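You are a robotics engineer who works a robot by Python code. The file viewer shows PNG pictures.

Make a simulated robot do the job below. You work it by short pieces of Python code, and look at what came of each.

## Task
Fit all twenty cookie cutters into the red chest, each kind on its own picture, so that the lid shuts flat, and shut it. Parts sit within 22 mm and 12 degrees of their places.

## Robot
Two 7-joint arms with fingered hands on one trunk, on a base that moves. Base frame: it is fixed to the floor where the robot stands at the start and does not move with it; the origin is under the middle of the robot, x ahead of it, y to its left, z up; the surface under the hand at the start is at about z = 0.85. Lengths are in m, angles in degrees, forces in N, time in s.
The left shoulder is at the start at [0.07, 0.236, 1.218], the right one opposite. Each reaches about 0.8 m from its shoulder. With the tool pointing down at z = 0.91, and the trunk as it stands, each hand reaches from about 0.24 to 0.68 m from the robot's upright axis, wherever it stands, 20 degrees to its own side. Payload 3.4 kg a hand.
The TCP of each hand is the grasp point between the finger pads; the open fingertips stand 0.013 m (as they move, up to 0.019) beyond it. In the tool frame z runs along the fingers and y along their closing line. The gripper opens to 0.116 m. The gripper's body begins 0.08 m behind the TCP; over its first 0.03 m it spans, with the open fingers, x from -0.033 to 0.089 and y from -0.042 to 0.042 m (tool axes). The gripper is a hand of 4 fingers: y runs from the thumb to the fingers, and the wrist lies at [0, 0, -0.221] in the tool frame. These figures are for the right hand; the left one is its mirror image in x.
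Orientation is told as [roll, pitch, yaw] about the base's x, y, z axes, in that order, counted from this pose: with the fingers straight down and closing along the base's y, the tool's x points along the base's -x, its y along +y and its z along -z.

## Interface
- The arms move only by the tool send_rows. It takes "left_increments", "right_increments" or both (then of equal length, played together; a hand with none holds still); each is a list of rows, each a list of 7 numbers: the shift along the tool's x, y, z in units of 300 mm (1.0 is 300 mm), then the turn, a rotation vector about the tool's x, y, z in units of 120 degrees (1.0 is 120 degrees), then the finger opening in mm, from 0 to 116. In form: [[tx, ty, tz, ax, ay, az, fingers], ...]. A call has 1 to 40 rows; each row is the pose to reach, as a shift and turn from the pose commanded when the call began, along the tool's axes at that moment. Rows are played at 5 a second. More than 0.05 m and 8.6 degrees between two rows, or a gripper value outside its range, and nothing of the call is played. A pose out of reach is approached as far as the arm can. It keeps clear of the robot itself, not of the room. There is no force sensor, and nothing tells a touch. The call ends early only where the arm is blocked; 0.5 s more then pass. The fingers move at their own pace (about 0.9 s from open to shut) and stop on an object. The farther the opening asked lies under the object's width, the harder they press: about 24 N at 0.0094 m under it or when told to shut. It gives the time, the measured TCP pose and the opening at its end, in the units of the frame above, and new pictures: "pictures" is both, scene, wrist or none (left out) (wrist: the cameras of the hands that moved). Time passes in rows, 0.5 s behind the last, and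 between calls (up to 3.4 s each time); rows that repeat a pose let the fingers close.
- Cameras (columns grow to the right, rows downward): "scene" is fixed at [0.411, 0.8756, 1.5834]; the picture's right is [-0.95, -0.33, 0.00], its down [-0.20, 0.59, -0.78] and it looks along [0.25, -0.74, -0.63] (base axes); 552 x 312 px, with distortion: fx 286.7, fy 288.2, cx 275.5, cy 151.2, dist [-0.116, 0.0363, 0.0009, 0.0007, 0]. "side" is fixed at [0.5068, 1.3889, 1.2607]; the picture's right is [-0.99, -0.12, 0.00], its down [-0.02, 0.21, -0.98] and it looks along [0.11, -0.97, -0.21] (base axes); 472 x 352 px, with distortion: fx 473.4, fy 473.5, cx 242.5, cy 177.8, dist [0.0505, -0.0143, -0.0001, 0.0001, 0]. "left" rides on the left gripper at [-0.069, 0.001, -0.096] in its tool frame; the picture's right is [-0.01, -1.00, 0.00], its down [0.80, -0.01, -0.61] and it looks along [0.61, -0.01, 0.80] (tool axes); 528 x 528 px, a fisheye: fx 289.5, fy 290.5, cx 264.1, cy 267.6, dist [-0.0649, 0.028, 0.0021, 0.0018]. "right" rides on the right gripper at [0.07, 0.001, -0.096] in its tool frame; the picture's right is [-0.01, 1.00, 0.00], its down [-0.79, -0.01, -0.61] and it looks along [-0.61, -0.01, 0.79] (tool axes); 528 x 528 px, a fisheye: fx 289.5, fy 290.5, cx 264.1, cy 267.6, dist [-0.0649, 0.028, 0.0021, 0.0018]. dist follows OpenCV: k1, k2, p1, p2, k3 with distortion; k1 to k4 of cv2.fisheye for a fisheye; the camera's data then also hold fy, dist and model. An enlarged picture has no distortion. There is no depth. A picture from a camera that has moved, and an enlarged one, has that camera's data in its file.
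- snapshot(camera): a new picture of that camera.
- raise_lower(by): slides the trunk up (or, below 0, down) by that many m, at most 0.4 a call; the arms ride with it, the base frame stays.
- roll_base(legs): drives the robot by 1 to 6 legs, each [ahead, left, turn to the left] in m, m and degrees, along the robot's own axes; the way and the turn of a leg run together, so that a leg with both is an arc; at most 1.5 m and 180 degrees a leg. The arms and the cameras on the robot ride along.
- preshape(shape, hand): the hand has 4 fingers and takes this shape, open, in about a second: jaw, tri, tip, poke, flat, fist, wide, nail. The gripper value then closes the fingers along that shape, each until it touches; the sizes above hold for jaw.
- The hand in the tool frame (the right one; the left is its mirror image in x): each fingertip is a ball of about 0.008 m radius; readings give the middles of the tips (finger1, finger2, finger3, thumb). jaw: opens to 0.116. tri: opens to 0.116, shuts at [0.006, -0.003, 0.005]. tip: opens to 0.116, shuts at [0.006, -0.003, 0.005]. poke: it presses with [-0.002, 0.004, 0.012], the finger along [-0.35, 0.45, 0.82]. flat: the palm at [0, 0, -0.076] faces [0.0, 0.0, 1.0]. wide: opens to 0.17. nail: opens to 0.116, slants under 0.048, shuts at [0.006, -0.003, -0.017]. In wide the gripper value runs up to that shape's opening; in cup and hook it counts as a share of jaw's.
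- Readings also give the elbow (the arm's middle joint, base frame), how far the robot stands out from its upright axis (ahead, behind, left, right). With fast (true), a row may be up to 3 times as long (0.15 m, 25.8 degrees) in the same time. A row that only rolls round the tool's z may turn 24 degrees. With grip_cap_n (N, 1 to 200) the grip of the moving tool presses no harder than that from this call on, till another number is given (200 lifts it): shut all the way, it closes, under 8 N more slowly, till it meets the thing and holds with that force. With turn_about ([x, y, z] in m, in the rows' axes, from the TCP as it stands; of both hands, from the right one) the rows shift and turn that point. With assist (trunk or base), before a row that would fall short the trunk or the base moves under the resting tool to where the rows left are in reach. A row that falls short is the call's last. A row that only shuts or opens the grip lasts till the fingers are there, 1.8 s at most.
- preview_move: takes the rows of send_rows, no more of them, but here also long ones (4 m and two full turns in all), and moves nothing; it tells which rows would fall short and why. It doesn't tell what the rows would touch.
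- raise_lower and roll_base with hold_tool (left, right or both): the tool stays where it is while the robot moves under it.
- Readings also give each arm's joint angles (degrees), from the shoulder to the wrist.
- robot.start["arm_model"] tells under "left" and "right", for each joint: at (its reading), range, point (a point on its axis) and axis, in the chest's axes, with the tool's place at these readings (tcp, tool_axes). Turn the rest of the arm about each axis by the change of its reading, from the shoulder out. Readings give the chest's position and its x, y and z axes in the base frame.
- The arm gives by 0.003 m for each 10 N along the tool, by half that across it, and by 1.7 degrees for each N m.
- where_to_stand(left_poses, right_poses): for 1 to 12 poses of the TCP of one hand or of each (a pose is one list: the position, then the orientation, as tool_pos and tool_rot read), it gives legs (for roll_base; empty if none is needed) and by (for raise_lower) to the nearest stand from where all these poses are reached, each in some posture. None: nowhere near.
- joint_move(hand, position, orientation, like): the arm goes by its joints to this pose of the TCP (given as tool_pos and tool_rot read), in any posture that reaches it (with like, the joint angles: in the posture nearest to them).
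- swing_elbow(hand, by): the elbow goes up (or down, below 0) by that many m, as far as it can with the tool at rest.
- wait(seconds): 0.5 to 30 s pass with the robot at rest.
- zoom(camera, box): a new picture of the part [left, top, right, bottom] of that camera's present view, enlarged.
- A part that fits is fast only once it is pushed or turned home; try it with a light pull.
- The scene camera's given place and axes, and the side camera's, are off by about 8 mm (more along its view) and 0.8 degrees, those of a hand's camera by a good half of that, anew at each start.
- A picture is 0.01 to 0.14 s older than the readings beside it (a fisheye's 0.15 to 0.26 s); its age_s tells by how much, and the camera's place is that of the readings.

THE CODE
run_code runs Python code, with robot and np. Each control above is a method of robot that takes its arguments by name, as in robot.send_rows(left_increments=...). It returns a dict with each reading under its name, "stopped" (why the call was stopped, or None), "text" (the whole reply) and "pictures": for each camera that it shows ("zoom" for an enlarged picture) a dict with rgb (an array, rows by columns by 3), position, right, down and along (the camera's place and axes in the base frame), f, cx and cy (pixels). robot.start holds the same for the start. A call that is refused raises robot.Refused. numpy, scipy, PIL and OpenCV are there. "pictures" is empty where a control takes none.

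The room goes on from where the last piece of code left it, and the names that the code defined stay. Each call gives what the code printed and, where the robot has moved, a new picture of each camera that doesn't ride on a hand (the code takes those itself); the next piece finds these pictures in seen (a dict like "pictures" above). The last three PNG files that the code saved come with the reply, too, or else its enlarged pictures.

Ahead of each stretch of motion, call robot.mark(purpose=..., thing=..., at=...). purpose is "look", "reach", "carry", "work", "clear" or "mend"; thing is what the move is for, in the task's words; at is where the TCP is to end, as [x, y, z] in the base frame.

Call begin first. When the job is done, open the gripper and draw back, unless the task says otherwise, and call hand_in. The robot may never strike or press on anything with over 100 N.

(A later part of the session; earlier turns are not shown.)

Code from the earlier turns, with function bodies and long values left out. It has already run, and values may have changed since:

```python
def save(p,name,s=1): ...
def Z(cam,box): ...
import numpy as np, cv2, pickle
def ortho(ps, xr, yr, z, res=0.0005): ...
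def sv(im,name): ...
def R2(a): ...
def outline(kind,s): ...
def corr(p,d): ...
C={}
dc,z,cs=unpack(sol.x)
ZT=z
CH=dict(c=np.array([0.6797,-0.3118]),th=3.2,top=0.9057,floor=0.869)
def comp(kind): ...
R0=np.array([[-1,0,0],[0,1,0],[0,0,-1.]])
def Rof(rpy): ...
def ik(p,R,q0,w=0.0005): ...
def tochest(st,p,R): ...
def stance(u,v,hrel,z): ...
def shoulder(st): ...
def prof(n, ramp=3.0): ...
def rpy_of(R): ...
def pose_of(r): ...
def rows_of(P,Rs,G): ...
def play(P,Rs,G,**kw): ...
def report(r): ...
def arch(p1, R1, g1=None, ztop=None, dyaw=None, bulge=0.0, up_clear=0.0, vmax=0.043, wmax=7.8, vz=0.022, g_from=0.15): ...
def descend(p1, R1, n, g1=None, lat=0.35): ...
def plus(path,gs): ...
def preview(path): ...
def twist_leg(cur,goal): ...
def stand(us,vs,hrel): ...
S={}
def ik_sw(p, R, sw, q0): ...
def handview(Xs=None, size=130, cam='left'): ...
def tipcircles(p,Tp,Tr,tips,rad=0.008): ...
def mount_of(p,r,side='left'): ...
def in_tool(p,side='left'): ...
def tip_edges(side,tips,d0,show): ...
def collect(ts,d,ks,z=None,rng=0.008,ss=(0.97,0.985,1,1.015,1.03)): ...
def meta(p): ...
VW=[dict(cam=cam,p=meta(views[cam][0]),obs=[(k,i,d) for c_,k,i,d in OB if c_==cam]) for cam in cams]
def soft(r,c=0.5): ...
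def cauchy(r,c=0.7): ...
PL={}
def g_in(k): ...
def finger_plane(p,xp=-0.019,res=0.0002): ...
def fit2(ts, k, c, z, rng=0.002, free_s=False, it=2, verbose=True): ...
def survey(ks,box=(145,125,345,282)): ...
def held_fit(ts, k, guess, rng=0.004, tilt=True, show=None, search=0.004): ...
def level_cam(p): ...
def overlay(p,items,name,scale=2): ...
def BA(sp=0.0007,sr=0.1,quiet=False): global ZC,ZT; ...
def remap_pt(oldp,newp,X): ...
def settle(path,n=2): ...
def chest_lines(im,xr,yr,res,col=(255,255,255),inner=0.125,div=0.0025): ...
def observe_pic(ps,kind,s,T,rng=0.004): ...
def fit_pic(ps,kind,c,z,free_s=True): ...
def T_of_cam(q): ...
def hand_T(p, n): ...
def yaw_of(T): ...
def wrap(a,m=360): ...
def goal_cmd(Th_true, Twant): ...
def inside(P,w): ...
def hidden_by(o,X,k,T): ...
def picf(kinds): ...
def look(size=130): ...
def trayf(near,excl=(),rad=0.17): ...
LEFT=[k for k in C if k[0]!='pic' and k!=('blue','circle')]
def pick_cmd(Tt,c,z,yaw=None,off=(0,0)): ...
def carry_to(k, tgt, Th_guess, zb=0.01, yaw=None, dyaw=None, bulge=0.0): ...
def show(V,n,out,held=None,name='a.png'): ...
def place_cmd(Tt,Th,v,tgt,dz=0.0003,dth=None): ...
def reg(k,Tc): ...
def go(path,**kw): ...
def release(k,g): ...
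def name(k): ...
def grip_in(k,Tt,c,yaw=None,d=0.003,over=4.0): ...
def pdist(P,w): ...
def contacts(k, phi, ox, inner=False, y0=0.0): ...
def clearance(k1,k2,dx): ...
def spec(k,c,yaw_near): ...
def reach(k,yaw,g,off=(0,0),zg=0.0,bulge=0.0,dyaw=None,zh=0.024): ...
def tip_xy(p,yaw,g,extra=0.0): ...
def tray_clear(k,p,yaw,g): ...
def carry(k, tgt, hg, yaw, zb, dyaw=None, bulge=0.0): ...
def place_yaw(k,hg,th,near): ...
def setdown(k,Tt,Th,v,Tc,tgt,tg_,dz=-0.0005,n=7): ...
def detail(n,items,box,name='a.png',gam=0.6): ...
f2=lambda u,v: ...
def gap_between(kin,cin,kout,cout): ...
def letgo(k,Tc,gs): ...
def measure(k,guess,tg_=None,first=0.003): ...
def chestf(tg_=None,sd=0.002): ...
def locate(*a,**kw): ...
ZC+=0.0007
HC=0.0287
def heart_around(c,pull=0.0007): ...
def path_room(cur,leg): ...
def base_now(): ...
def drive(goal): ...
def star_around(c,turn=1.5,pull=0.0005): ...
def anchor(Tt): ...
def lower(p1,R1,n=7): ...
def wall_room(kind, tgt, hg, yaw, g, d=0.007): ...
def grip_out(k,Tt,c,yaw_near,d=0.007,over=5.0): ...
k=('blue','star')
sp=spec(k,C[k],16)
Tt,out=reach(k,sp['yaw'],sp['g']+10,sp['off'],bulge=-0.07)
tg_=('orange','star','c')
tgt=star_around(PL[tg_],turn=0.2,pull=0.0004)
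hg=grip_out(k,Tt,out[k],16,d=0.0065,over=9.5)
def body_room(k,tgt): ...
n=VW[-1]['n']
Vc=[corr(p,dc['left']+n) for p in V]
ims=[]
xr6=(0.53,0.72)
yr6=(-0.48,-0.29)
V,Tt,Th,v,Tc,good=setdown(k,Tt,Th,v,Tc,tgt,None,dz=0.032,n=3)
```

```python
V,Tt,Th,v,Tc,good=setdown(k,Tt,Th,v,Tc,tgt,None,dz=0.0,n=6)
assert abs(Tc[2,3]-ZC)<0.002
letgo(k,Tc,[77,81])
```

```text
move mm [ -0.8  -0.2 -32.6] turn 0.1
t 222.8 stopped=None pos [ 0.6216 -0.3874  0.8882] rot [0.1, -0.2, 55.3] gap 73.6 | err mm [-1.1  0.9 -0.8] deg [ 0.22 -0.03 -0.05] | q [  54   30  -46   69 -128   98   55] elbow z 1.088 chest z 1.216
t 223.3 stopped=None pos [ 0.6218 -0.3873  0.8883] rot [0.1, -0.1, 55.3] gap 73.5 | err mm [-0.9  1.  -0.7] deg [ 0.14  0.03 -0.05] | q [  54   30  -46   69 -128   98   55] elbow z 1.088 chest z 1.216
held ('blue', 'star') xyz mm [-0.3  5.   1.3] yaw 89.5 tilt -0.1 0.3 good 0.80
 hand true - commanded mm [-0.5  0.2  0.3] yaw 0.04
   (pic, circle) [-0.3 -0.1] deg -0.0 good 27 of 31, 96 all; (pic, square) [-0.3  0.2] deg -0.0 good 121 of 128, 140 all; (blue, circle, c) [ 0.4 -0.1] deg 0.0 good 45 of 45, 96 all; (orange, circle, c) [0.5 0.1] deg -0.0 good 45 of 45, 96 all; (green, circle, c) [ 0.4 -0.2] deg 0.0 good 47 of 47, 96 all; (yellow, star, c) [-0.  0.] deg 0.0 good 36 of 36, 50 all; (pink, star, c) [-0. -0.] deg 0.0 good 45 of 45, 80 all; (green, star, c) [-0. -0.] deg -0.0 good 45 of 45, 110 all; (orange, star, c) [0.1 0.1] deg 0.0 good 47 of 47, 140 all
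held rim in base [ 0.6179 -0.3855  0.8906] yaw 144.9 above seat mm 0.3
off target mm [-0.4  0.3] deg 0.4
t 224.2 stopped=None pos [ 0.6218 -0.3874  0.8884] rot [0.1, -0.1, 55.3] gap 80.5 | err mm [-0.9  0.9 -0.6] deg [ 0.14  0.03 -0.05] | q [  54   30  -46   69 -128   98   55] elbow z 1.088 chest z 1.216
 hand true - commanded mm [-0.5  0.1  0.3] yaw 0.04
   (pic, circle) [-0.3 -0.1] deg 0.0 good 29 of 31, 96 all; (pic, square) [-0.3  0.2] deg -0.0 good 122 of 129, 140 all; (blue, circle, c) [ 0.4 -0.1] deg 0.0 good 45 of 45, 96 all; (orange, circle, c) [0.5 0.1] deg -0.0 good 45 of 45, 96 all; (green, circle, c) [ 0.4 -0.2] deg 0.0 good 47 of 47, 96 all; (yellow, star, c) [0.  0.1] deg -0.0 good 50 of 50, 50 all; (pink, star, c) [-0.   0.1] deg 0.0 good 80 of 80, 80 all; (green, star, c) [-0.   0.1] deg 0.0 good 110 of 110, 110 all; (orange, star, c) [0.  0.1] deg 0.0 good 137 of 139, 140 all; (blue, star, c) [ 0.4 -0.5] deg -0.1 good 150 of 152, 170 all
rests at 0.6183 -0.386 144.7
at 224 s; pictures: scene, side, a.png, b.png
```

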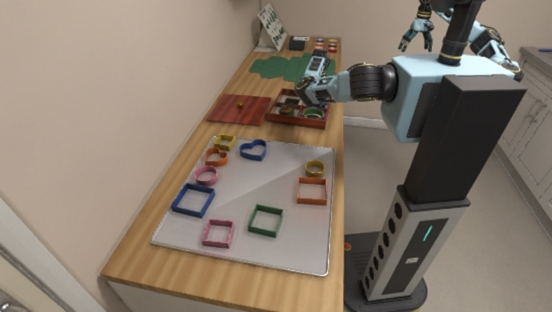

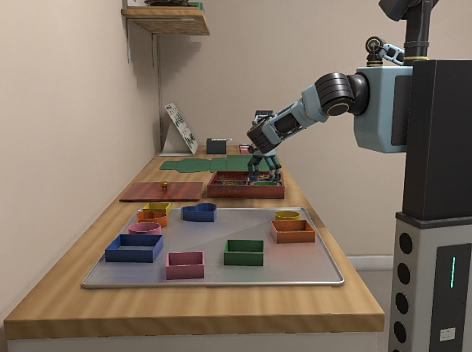

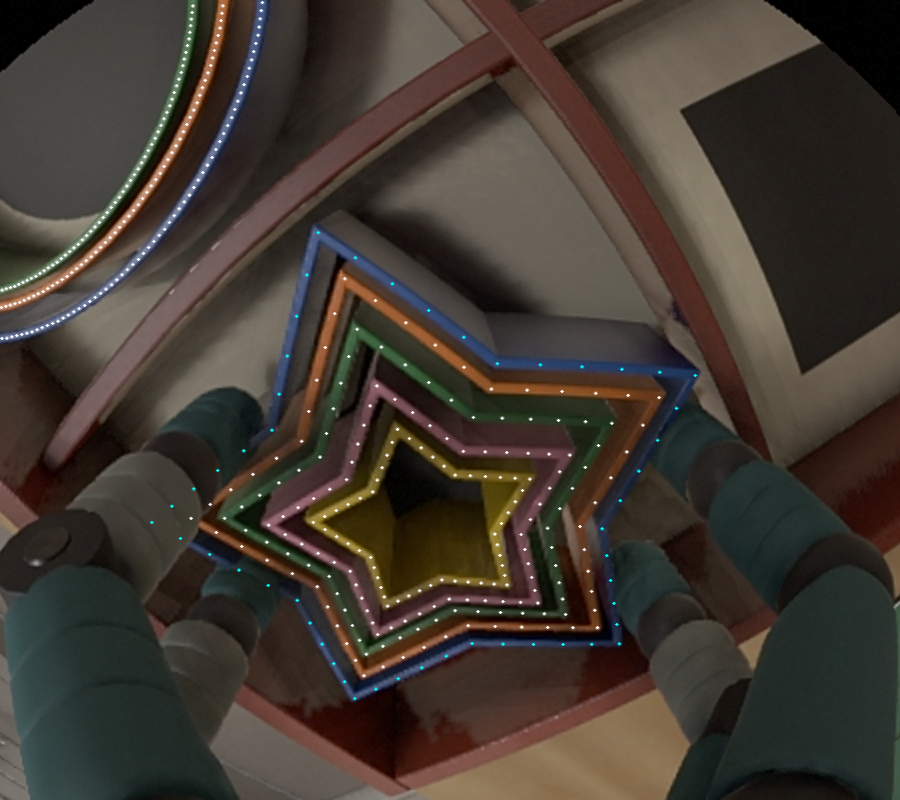

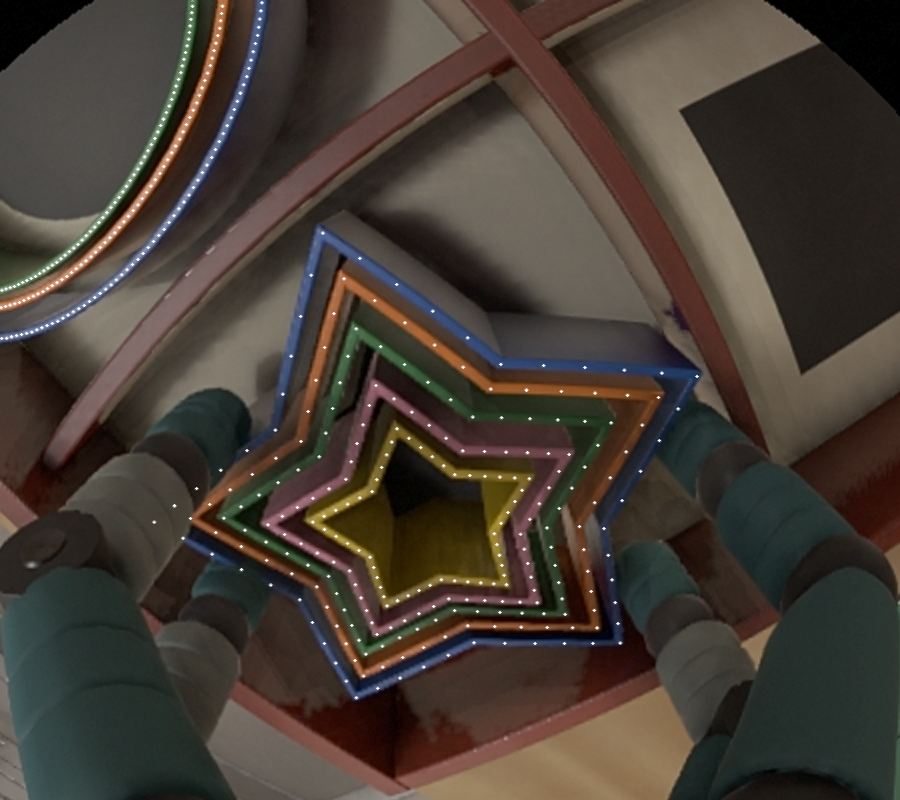

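```python
k=('orange','heart'); sp=spec(k,C[k],-20); print(sp,tray_clear(k,np.r_[np.array([C[k]['x'],C[k]['y']])+sp['off'],0],sp['yaw'],85))
tg_=('green','heart','c'); tgt=heart_around(PL[tg_],pull=0.0003); hg=np.array([0,-sp['mid'],0.001,sp['phi']])
print(tgt,body_room(k,tgt),wall_room('heart',tgt,hg,93.5,70,d=0.006),wall_room('heart',tgt,hg,93.5,77,d=0.006))
def reach(k,yaw,g,off=(0,0),zg=0.0,bulge=0.0,dyaw=None,zh=0.024,early=False):
    c=C[k]; robot.mark(purpose='reach',thing=name(k),at=[c['x']+off[0],c['y']+off[1],ZT+zg])
    P,Rs,G=arch([c['x']+off[0],c['y']+off[1],ZT+zh],Rof([0,0,yaw]),g1=g,ztop=max(0.934,S['p'][2]),up_clear=max(0,0.922-S['p'][2]),bulge=bulge,dyaw=dyaw)
    g0=S['g']; m=int(min(abs(g-g0)//5,max(1,len(P)*0.35))); j0=next(j for j,p in enumerate(P) if p[2]>0.925)
    if abs(g-g0)<3.5: g=g0
    if early: j0=-1
    G=[g0+(g-g0)*np.clip((j-j0)/max(m,1),0,1) for j in range(len(P))]
    go((P,Rs,G)); V=look()
    Tt,n,out,ob=locate(V,[f if f[0]!=k else (k,c,ZT,0.001) for f in trayf((c['x'],c['y']))])
    VW.append(dict(cam='left',p=meta(V[0]),obs=[o for o in ob if len(o[1])>15],n=n)); show(V,n,out); print(S['r']['left_fingertips']); return Tt,out
Tt,out=reach(k,sp['yaw'],85,sp['off'],early=True)
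save(Z('scene',[262,84,340,130]),'b.png',2)
```

```text
{'g': np.float64(73.2999999999974), 'yaw': np.float64(-19.598103365353154), 'off': array([-0.00226409, -0.00635896]), 'phi': -90, 'mid': np.float64(-0.006750000000000193)} (np.float64(-1.2), ('pink', 'circle'))
{'x': np.float64(0.7357998898278847), 'y': np.float64(-0.25229555315286184), 'th': np.float64(3.578662442504978)} [21.2 13.9 13.9 13.2] [np.float64(3.4), np.float64(12.6), np.float64(34.4), np.float64(33.6)] [np.float64(0.7), np.float64(9.2), np.float64(34.4), np.float64(33.6)]
t 229.5 stopped=None pos [0.9081 0.1493 0.9075] rot [0.2, 0.0, -19.8] gap 87.1 | err mm [ 1.4 -0.8  0.1] deg [ 0.19 -0.07 -0.2 ] | q [ 33 109 -79  66 -53  59 -95] elbow z 1.272 chest z 1.217
t 230.0 stopped=None pos [0.9082 0.1493 0.9075] rot [0.2, 0.0, -19.8] gap 87.1 | err mm [ 1.5 -0.8  0.1] deg [ 0.19 -0.07 -0.2 ] | q [ 33 109 -79  66 -53  59 -95] elbow z 1.272 chest z 1.217
 hand true - commanded mm [ 1.1 -1.5  0.4] yaw -0.13
   (pink, circle) [ 0.1 -0.1] deg -0.0 good 23 of 24, 96 all; (orange, heart) [ 0.2 -0.2] deg 0.1 good 120 of 120, 120 all; (yellow, square) [0.1 0.1] deg 0.0 good 104 of 109, 128 all; (blue, heart) [-0.1 -0. ] deg -0.1 good 34 of 37, 148 all
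[[-0.0186, 0.0503, 0.0052], [0.0194, 0.0498, 0.0057], [0.019, -0.0495, 0.0058], [-0.0191, -0.0508, 0.0051]]
at 230 s; pictures: scene, side, a.png, b.png
```

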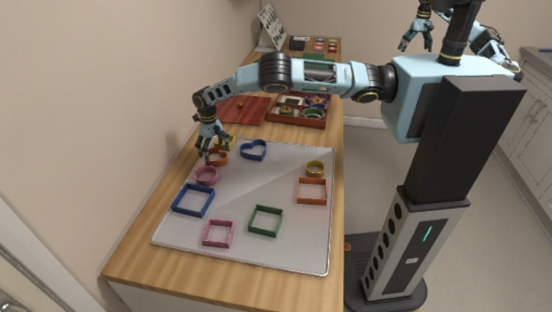

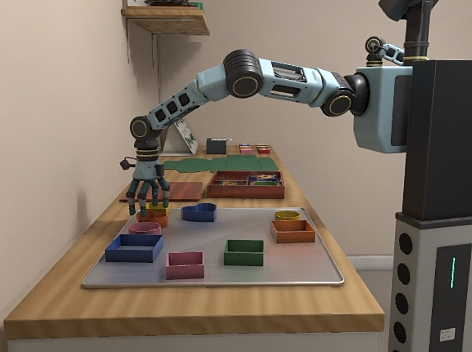

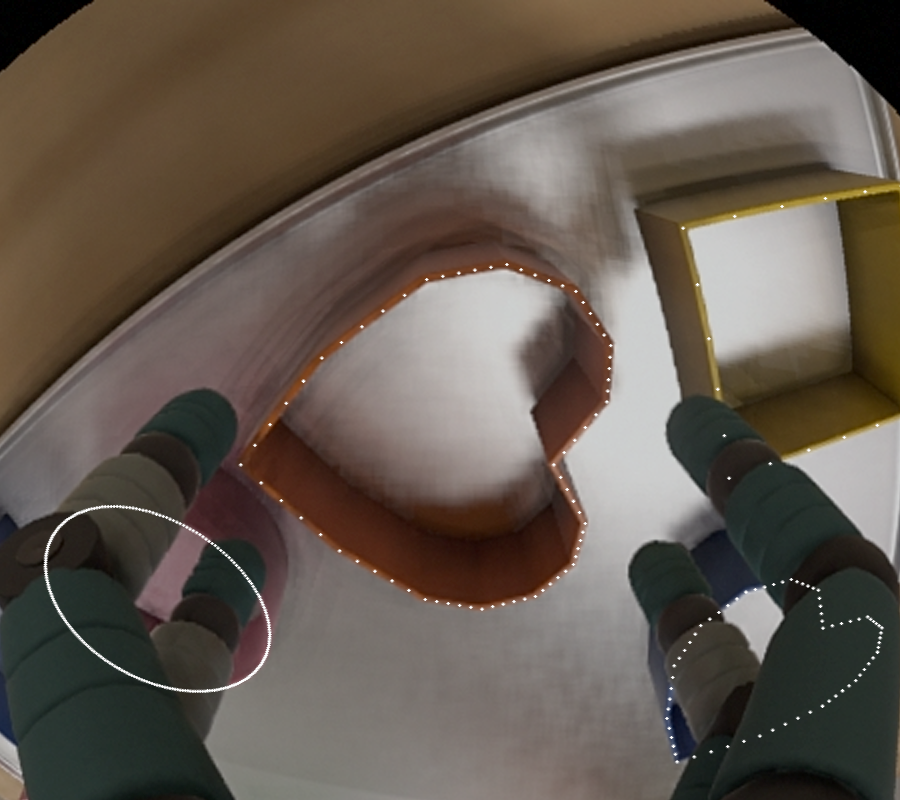

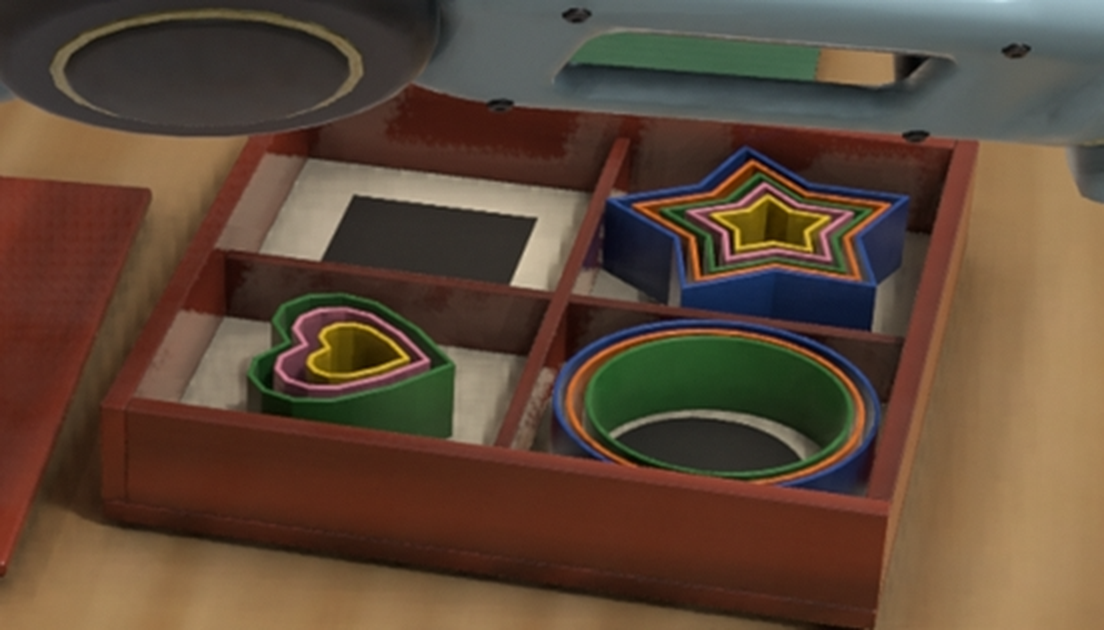

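```python
def tray_clear(k,p,yaw,g):
    al=np.radians(max(0,np.interp(g,[20,50,72,95,116],[33,22,13,3,-8])))
    w=np.vstack([tip_xy(p,yaw,g),tip_xy(p,yaw,g,0.007*np.tan(al)+0.0005)]); o=[(round(pdist(outline(j[1],C[j]['s'])@R2(C[j]['th']).T+[C[j]['x'],C[j]['y']],w)[0].min()*1000-8,1),j) for j in LEFT if j!=k]
    return min(o) if o else (99,None)
sp=spec(k,out[k],-20); cxy=np.array([out[k]['x'],out[k]['y']])
for g_ in (85,81): print(g_,tray_clear(k,np.r_[cxy+sp['off'],0],sp['yaw'],g_))
p1,R1=pick_cmd(Tt,out[k],ZT-0.001,sp['yaw'],sp['off'])
P,Rs,G=descend(p1,R1,5); G=[81.0]*5
r=play(*plus((P,Rs,G),[sp['g']-7.5])); print(sp['g'],S['g'],r['left_fingertips'])
LEFT.remove(k); assert S['g']+1.2<r['left_finger_gap']*1000<sp['g']+3
hg=np.array([0,-sp['mid'],0.001,sp['phi']])
carry(k,tgt,hg,place_yaw(k,hg,tgt['th'],90),0.037)
V,Tt,Th,v,Tc,good=measure(k,tuple(hg)); print(gap_between(tg_,PL[tg_],k,tgt),wall_room('heart',tgt,v,yaw_of(Tt),S['r']['left_finger_gap']*1000,d=0.005+v[2]))
```

```text
85 (np.float64(1.8), ('pink', 'circle'))
81 (np.float64(3.2), ('pink', 'circle'))
t 232.7 stopped=None pos [0.9074 0.1503 0.8827] rot [0.2, 0.0, -19.8] gap 68.1 | err mm [ 1.6 -1.   0.7] deg [ 0.19 -0.07 -0.44] | q [ 32 106 -82  64 -51  56 -96] elbow z 1.258 chest z 1.217
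73.2999999999974 65.7999999999974 [[-0.0186, 0.0424, 0.0052], [0.0183, 0.0404, 0.0053], [0.0188, -0.043, 0.005], [-0.0192, -0.0431, 0.0044]]
t 238.0 stopped=None pos [ 0.7427 -0.2517  0.9261] rot [0.0, 0.0, 93.3] gap 69.4 | err mm [ 0.2  0.2 -0.2] deg [ 0.    0.   -0.28] | q [  37   55  -27   85 -119  102   81] elbow z 1.105 chest z 1.218
t 238.5 stopped=None pos [ 0.7426 -0.252   0.926 ] rot [0.0, 0.1, 93.3] gap 69.4 | err mm [ 0.1 -0.1 -0.3] deg [-0.1  -0.01 -0.28] | q [  38   55  -27   85 -119  102   81] elbow z 1.105 chest z 1.218
held ('orange', 'heart') xyz mm [0.9 6.6 0.3] yaw -89.5 tilt -0.2 -0.1 good 0.84
 hand true - commanded mm [-1.1 -0.7  0.6] yaw -0.19
   (pic, circle) [-0.2  0.1] deg -0.0 good 43 of 45, 96 all; (pic, square) [-0.2  0.2] deg -0.1 good 72 of 84, 140 all; (blue, circle, c) [ 0.2 -0.1] deg -0.0 good 61 of 61, 96 all; (orange, circle, c) [ 0.2 -0.2] deg -0.0 good 47 of 67, 96 all; (green, circle, c) [ 0.3 -0.2] deg -0.0 good 67 of 68, 96 all; (yellow, heart, c) [-0.1  0.1] deg -0.0 good 34 of 34, 34 all; (pink, heart, c) [-0.1  0.2] deg 0.0 good 64 of 64, 64 all; (green, heart, c) [0.2 0.1] deg -0.2 good 64 of 69, 92 all; (orange, star, c) [-0.1  0.2] deg 0.1 good 3 of 4, 140 all; (blue, star, c) [ 0.3 -0.5] deg -0.4 good 5 of 20, 170 all
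held rim in base [ 0.7348 -0.252   0.9271] yaw 3.9 above seat mm 36.9
4.005116269400549 [np.float64(4.0), np.float64(13.0), np.float64(35.4), np.float64(32.7)]
at 239 s; pictures: scene, side, a.png
```

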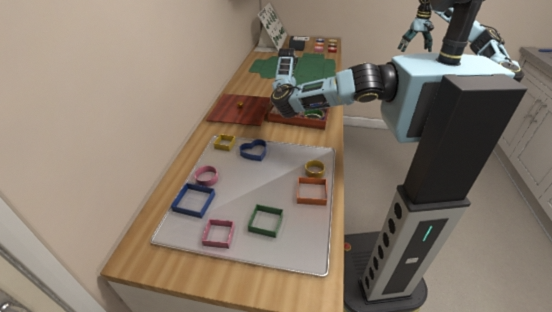

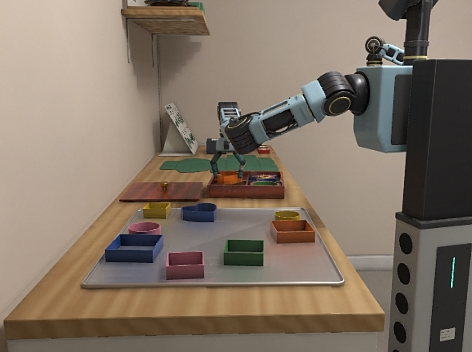

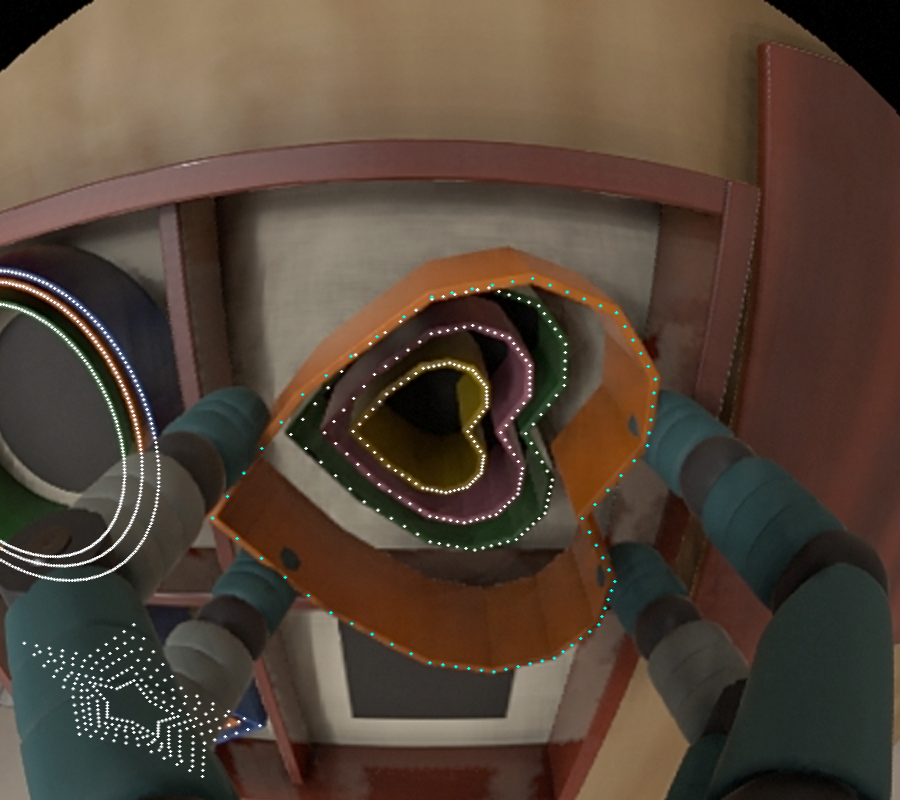

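```python
V,Tt,Th,v,Tc,good=setdown(k,Tt,Th,v,Tc,tgt,None,dz=0.0)
assert abs(Tc[2,3]-ZC)<0.002
letgo(k,Tc,[72.5,76.5])
k=('blue','heart'); c=C[k]
robot.mark(purpose='reach',thing=name(k),at=[c['x'],c['y'],ZT+0.002])
go(descend(S['p']+[0,0,0.05],S['R'],4))
r=robot.preshape(shape='jaw',hand='left'); S['g']=116; S['r']=r; report(r)
V=handview(None,130); Tt,n,out,ob=locate(V,chestf(),first=0.004); show(V,n,out)
```

```text
move mm [  1.   -0.4 -36.9] turn -0.28
t 240.3 stopped=None pos [ 0.7427 -0.2531  0.8896] rot [0.0, 0.1, 93.3] gap 69.4 | err mm [-0.8 -0.9  0.3] deg [-0.1  -0.01 -0.  ] | q [  35   54  -29   82 -120   96   80] elbow z 1.094 chest z 1.218
t 240.8 stopped=None pos [ 0.7426 -0.2531  0.8896] rot [0.0, 0.0, 93.3] gap 69.4 | err mm [-0.9 -0.9  0.3] deg [ 0.  0. -0.] | q [  35   54  -29   82 -120   97   80] elbow z 1.094 chest z 1.218
held ('orange', 'heart') xyz mm [1.  6.6 0.4] yaw -89.6 tilt -0.1 -0.1 good 0.87
 hand true - commanded mm [-0.8 -0.7  1.4] yaw 0.06
   (pic, circle) [-0.1  0.3] deg -0.0 good 28 of 37, 96 all; (pic, square) [-0.2  0. ] deg -0.0 good 80 of 95, 140 all; (blue, circle, c) [ 0.1 -0.2] deg -0.0 good 52 of 52, 96 all; (orange, circle, c) [ 0.1 -0.2] deg -0.0 good 39 of 53, 96 all; (green, circle, c) [ 0.2 -0.2] deg 0.0 good 54 of 55, 96 all; (yellow, heart, c) [0.1 0. ] deg -0.0 good 23 of 23, 34 all; (pink, heart, c) [0.1 0. ] deg -0.1 good 34 of 34, 64 all; (green, heart, c) [0.1 0.2] deg -0.1 good 35 of 35, 92 all; (green, star, c) [ 0. -0.] deg -0.0 good 0 of 1, 110 all; (orange, star, c) [ 0.1 -0. ] deg -0.0 good 0 of 4, 140 all; (blue, star, c) [-0.  -0.3] deg 0.2 good 6 of 11, 170 all
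held rim in base [ 0.736  -0.2523  0.8911] yaw 3.8 above seat mm 0.9
off target mm [0.2 0. ] deg 0.2
t 241.5 stopped=None pos [ 0.7425 -0.2532  0.8895] rot [0.0, 0.1, 93.3] gap 74.5 | err mm [-1.  -1.   0.2] deg [-0.1  -0.01 -0.  ] | q [  35   54  -29   82 -120   96   80] elbow z 1.094 chest z 1.218
 hand true - commanded mm [-1.1 -0.9  0.8] yaw 0.07
   (pic, circle) [-0.1  0.2] deg 0.0 good 33 of 38, 96 all; (pic, square) [-0.5  0.4] deg -0.1 good 80 of 95, 140 all; (blue, circle, c) [ 0.4 -0.3] deg -0.0 good 50 of 52, 96 all; (orange, circle, c) [ 0.4 -0.3] deg 0.0 good 39 of 51, 96 all; (green, circle, c) [ 0.4 -0.3] deg 0.0 good 54 of 54, 96 all; (yellow, heart, c) [-0.2  0.1] deg 0.1 good 34 of 34, 34 all; (pink, heart, c) [-0.2  0.2] deg -0.0 good 64 of 64, 64 all; (green, heart, c) [-0.1  0.2] deg -0.2 good 92 of 92, 92 all; (orange, star, c) [0. 0.] deg -0.0 good 1 of 2, 140 all; (blue, star, c) [ 0.  -0.2] deg 0.2 good 3 of 8, 170 all; (orange, heart, c) [-0.4 -0.5] deg -0.2 good 113 of 118, 120 all
rests at 0.7356 -0.2528 3.6
t 242.9 stopped=None pos [ 0.7433 -0.2522  0.9409] rot [0.0, 0.2, 93.4] gap 77.1 | err mm [-0.2  0.   1.6] deg [-0.2  -0.01  0.1 ] | q [  39   56  -28   86 -118  103   81] elbow z 1.106 chest z 1.218
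t 243.8 stopped=None pos [ 0.7431 -0.2524  0.9412] rot [0.0, 0.1, 93.3] gap 115.5 | err mm [-0.4 -0.2  1.9] deg [-0.1  -0.01 -0.  ] | q [  39   56  -28   86 -118  103   81] elbow z 1.106 chest z 1.218
 hand true - commanded mm [-1.3 -0.6  0.6] yaw -0.00
   (pic, circle) [-0.2  0.2] deg 0.0 good 39 of 42, 96 all; (pic, square) [-0.4  0.3] deg -0.2 good 116 of 140, 140 all; (blue, circle, c) [ 0.4 -0.1] deg -0.0 good 62 of 63, 96 all; (orange, circle, c) [ 0.2 -0.1] deg 0.0 good 39 of 64, 96 all; (green, circle, c) [ 0.3 -0.2] deg -0.0 good 65 of 65, 96 all; (yellow, heart, c) [-0.1 -0. ] deg -0.0 good 34 of 34, 34 all; (pink, heart, c) [-0.1  0. ] deg -0.0 good 64 of 64, 64 all; (green, heart, c) [-0.1  0. ] deg -0.1 good 92 of 92, 92 all; (green, star, c) [-0.1  0. ] deg -0.0 good 2 of 6, 110 all; (orange, star, c) [-0.3 -0. ] deg -0.0 good 10 of 20, 140 all; (blue, star, c) [ 0.8 -0.8] deg -0.1 good 38 of 45, 170 all; (orange, heart, c) [0.3 0. ] deg -0.1 good 119 of 120, 120 all
at 244 s; pictures: scene, side, b.png, a.png
```

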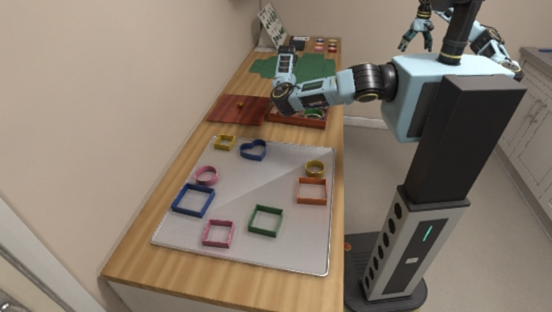

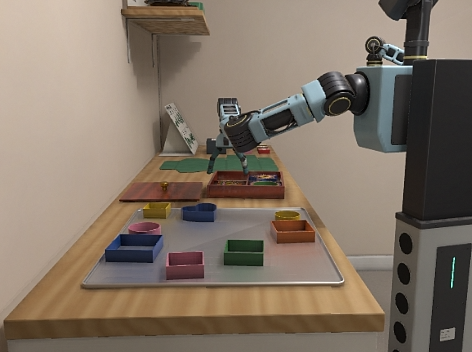

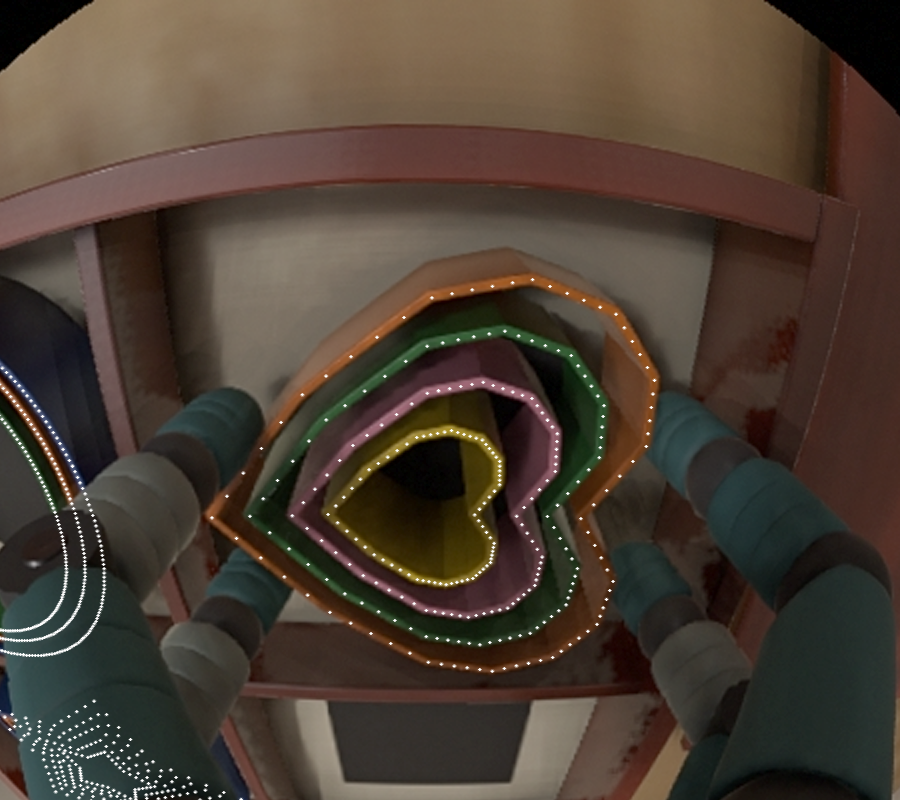

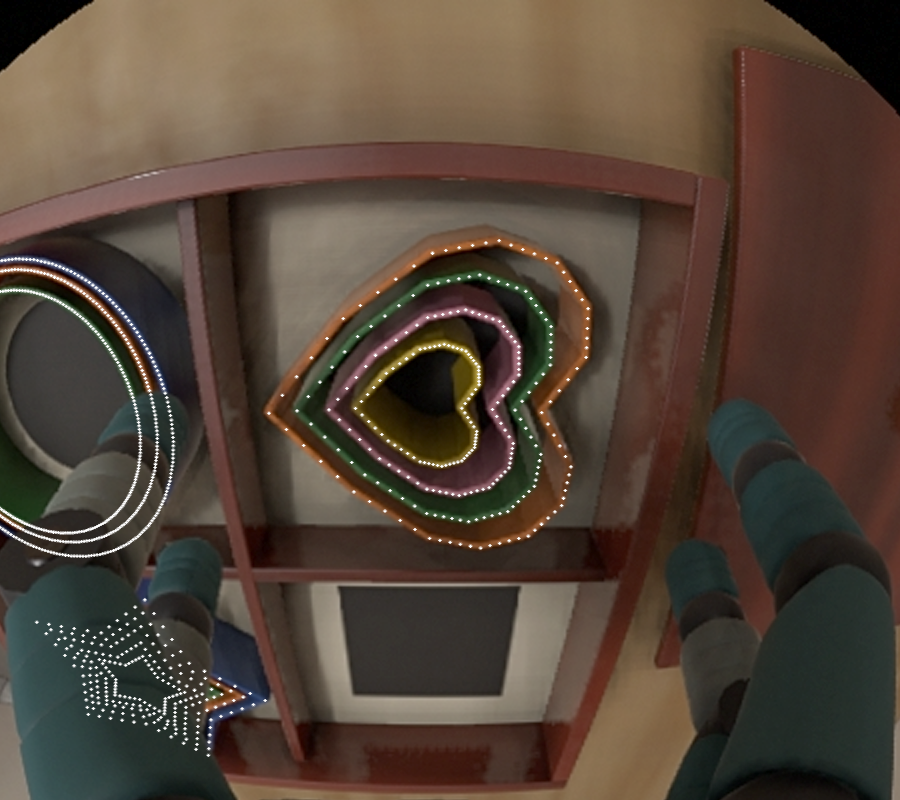

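```python
a=contacts(k,90,0,True,0.015); gi=(a[0,0]-a[1,0])*1000-16; midh=(a[0,0]+a[1,0])/2; print(gi,midh)
offh=lambda c: midh*np.array([np.cos(np.radians(c['th'])),np.sin(np.radians(c['th']))])
Tt,out=reach(k,c['th']+90,gi-10,offh(c),early=True)
```

```text
46.80000000000001 0.0085
t 246.9 stopped=None pos [0.7797 0.057  0.9083] rot [-0.3, -0.2, 47.3] gap 37.4 | err mm [ 1.  -0.8  0.9] deg [-0.06 -0.36 -0.18] | q [ 24 124 -71 109 -65  43   4] elbow z 1.339 chest z 1.218
t 247.4 stopped=None pos [0.7798 0.0571 0.9086] rot [-0.3, -0.2, 47.3] gap 37.4 | err mm [ 1.1 -0.7  1.2] deg [-0.06 -0.36 -0.18] | q [ 24 124 -71 109 -65  44   4] elbow z 1.339 chest z 1.218
 hand true - commanded mm [ 0.9 -1.   0.3] yaw -0.24
   (yellow, square) [0. 0.] deg -0.1 good 108 of 110, 128 all; (blue, heart) [ 0.1 -0.1] deg -0.2 good 101 of 101, 148 all
[[-0.019, 0.026, 0.0053], [0.0196, 0.0268, 0.0041], [0.0187, -0.027, 0.0047], [-0.0192, -0.0261, 0.0038]]
at 247 s; pictures: scene, side, a.png
```

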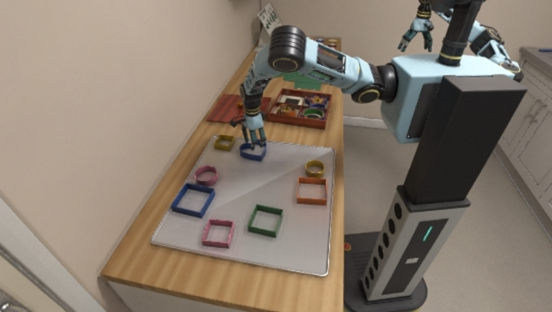

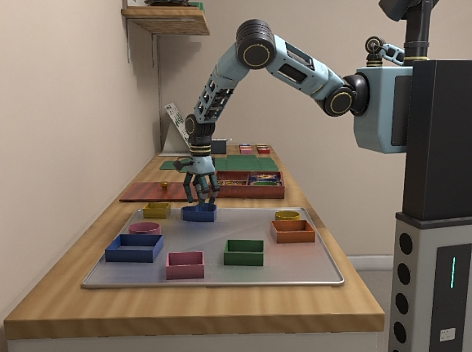

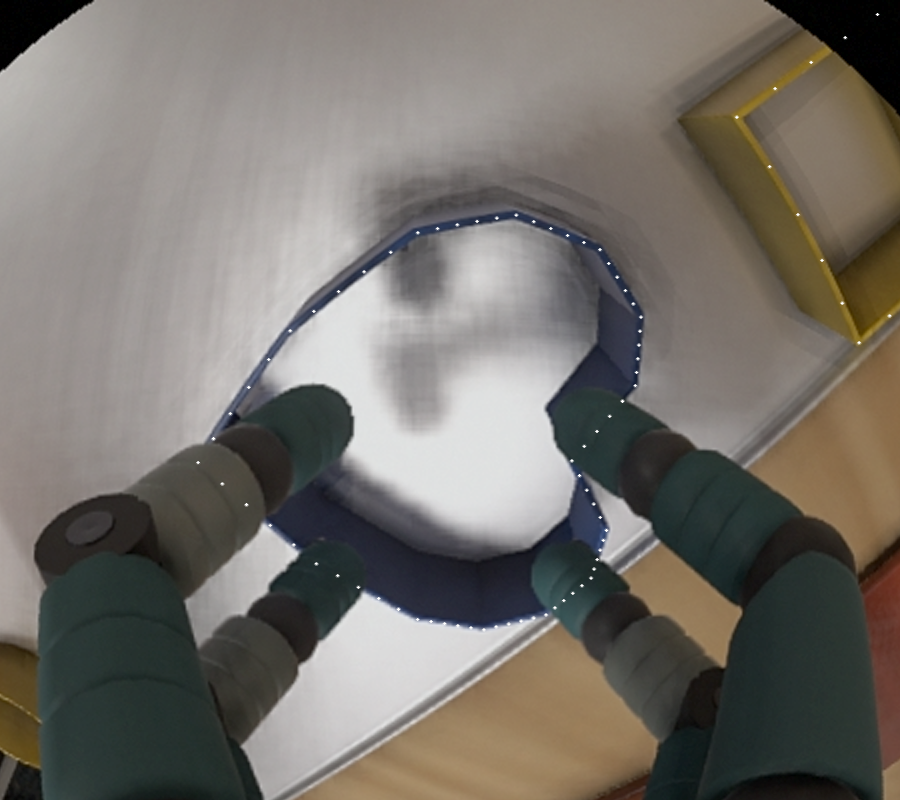

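```python
p1,R1=pick_cmd(Tt,out[k],ZT+0.002,out[k]['th']+90,offh(out[k]))
r=play(*plus(descend(p1,R1,4),[gi+5.5])); print(gi,S['g'],r['left_fingertips'])
assert r['left_finger_gap']*1000<S['g']-1.5
LEFT.remove(k); tg_=('orange','heart','c'); tgt=heart_around(PL[tg_],pull=0.0003)
robot.mark(purpose='carry',thing=name(k),at=[tgt['x'],tgt['y'],ZC+0.014])
go(descend(S['p']+[0,0,0.02],S['R'],3))
V=handview(None,130); Th,v,good=held_fit(V,k,(0,midh,-0.004,-90))
im=overlay(V[-1],[(corr(level_cam(V[-1]),dc['left']),k,Th,(0,255,255))],None); sv(im[0:800,100:1000],'a.png')
save(Z('side',[160,175,240,235]),'b.png',2)
```

```text
t 253.7 stopped=None pos [0.7799 0.0578 0.8859] rot [-0.2, -0.2, 47.3] gap 47.3 | err mm [ 2.  -0.8  0.8] deg [ 0.01 -0.28 -0.23] | q [ 22 121 -72 108 -67  41   5] elbow z 1.328 chest z 1.218
46.80000000000001 52.30000000000001 [[-0.0188, 0.0307, 0.0042], [0.0186, 0.0313, 0.0041], [0.0197, -0.0309, 0.0036], [-0.0189, -0.0319, 0.0046]]
t 255.0 stopped=None pos [0.7798 0.059  0.9051] rot [-0.2, -0.1, 47.3] gap 47.0 | err mm [ 1.9  0.4 -0. ] deg [-0.06 -0.21 -0.23] | q [ 24 124 -72 109 -65  43   4] elbow z 1.341 chest z 1.218
held ('blue', 'heart') xyz mm [-0.1  8.  -3.4] yaw -90.9 tilt 0.7 -0.4 good 0.64
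at 255 s; pictures: scene, side, a.png, b.png
```

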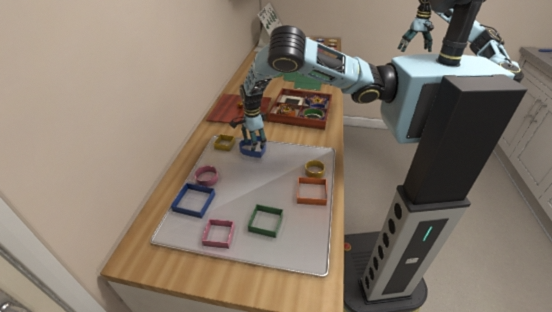

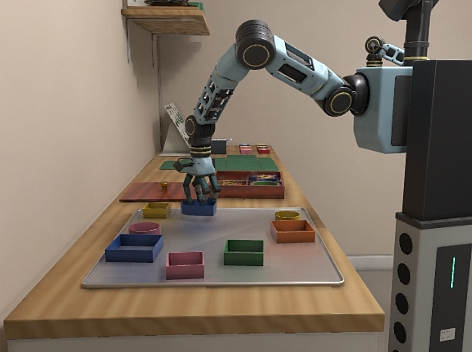

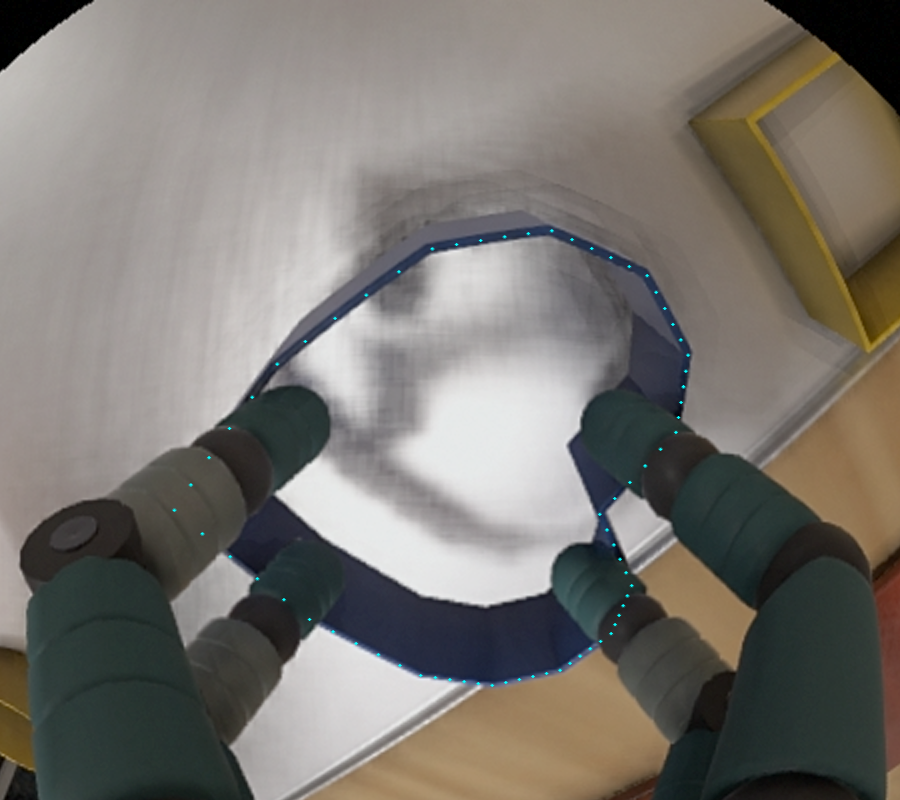

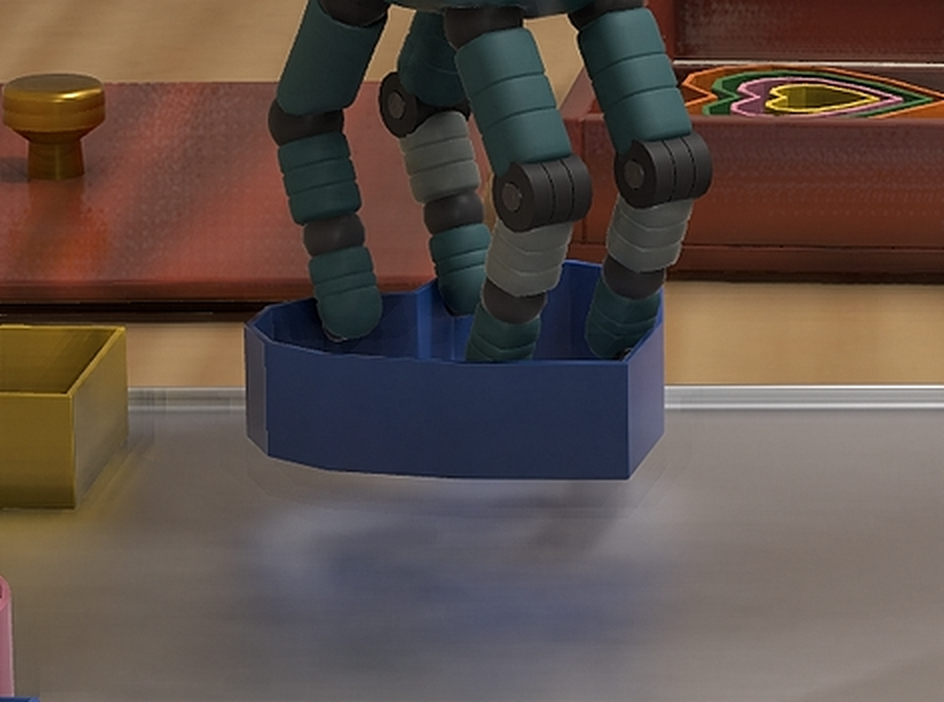

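```python
hg=v[:4].copy()
def carry(k,tgt,hg,yaw,zb,dyaw=None,bulge=0.0):
    xy=np.array([tgt['x'],tgt['y']])-R2(yaw)@hg[:2]; z=ZC+zb-hg[2]; zt=max(z+0.014,CH['top']+HC+0.016-hg[2])
    robot.mark(purpose='carry',thing=name(k),at=[float(xy[0]),float(xy[1]),float(ZC-hg[2])])
    P,Rs,G=arch(np.r_[xy,zt-0.004],Rof([0,0,yaw]),ztop=max(zt,S['p'][2]),up_clear=max(0,ZT+0.034-hg[2]-S['p'][2]),dyaw=dyaw,bulge=bulge)
    for s_ in (0.45,0.9,1.0): P.append(np.r_[xy,zt-0.004+(z-zt+0.004)*s_]); Rs.append(Rs[-1]); G.append(G[-1])
    return go((P,Rs,G))
carry(k,tgt,hg,place_yaw(k,hg,tgt['th'],90),0.042)
V,Tt,Th,v,Tc,good=measure(k,tuple(hg)); print(tgt,gap_between(tg_,PL[tg_],k,tgt),body_room(k,tgt))
```

```text
t 258.8 stopped=None pos [ 0.745  -0.2525  0.9366] rot [-0.2, -0.4, 94.2] gap 49.0 | err mm [ 1.  -0.7  1. ] deg [ 0.41 -0.17 -0.1 ] | q [-52 128  22  85 -61  59  82] elbow z 1.304 chest z 1.217
t 259.3 stopped=None pos [ 0.7449 -0.2524  0.9366] rot [-0.3, -0.4, 94.2] gap 49.0 | err mm [ 0.9 -0.6  1. ] deg [ 0.42 -0.27 -0.1 ] | q [-52 128  22  85 -61  59  82] elbow z 1.304 chest z 1.217
held ('blue', 'heart') xyz mm [-0.2  7.1 -4.2] yaw -91.3 tilt 0.4 0.0 good 0.59
 hand true - commanded mm [-0.3 -0.9  0.9] yaw -0.04
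   (pic, circle) [-0.2  0. ] deg -0.0 good 54 of 55, 96 all; (pic, square) [-0.3  0.1] deg -0.1 good 62 of 81, 140 all; (blue, circle, c) [ 0.3 -0.1] deg -0.0 good 70 of 70, 96 all; (orange, circle, c) [ 0.3 -0.2] deg 0.0 good 55 of 73, 96 all; (green, circle, c) [ 0.3 -0.2] deg 0.0 good 77 of 77, 96 all; (yellow, heart, c) [-0.1  0. ] deg 0.0 good 34 of 34, 34 all; (pink, heart, c) [-0.1  0.1] deg 0.0 good 61 of 61, 64 all; (green, heart, c) [-0.   0.2] deg 0.0 good 82 of 82, 92 all; (green, star, c) [-0.  -0.1] deg 0.0 good 0 of 2, 110 all; (blue, star, c) [-0.  -0.1] deg 0.1 good 3 of 3, 170 all; (orange, heart, c) [0.5 0.1] deg -0.0 good 72 of 73, 120 all
held rim in base [ 0.7367 -0.2534  0.9322] yaw 2.9 above seat mm 42.0
{'x': np.float64(0.7360233456330914), 'y': np.float64(-0.2525176008534812), 'th': np.float64(3.4240759547662947)} 3.879014683900505 [12.4  5.5  4.8  3.5]
at 259 s; pictures: scene, side, a.png
```

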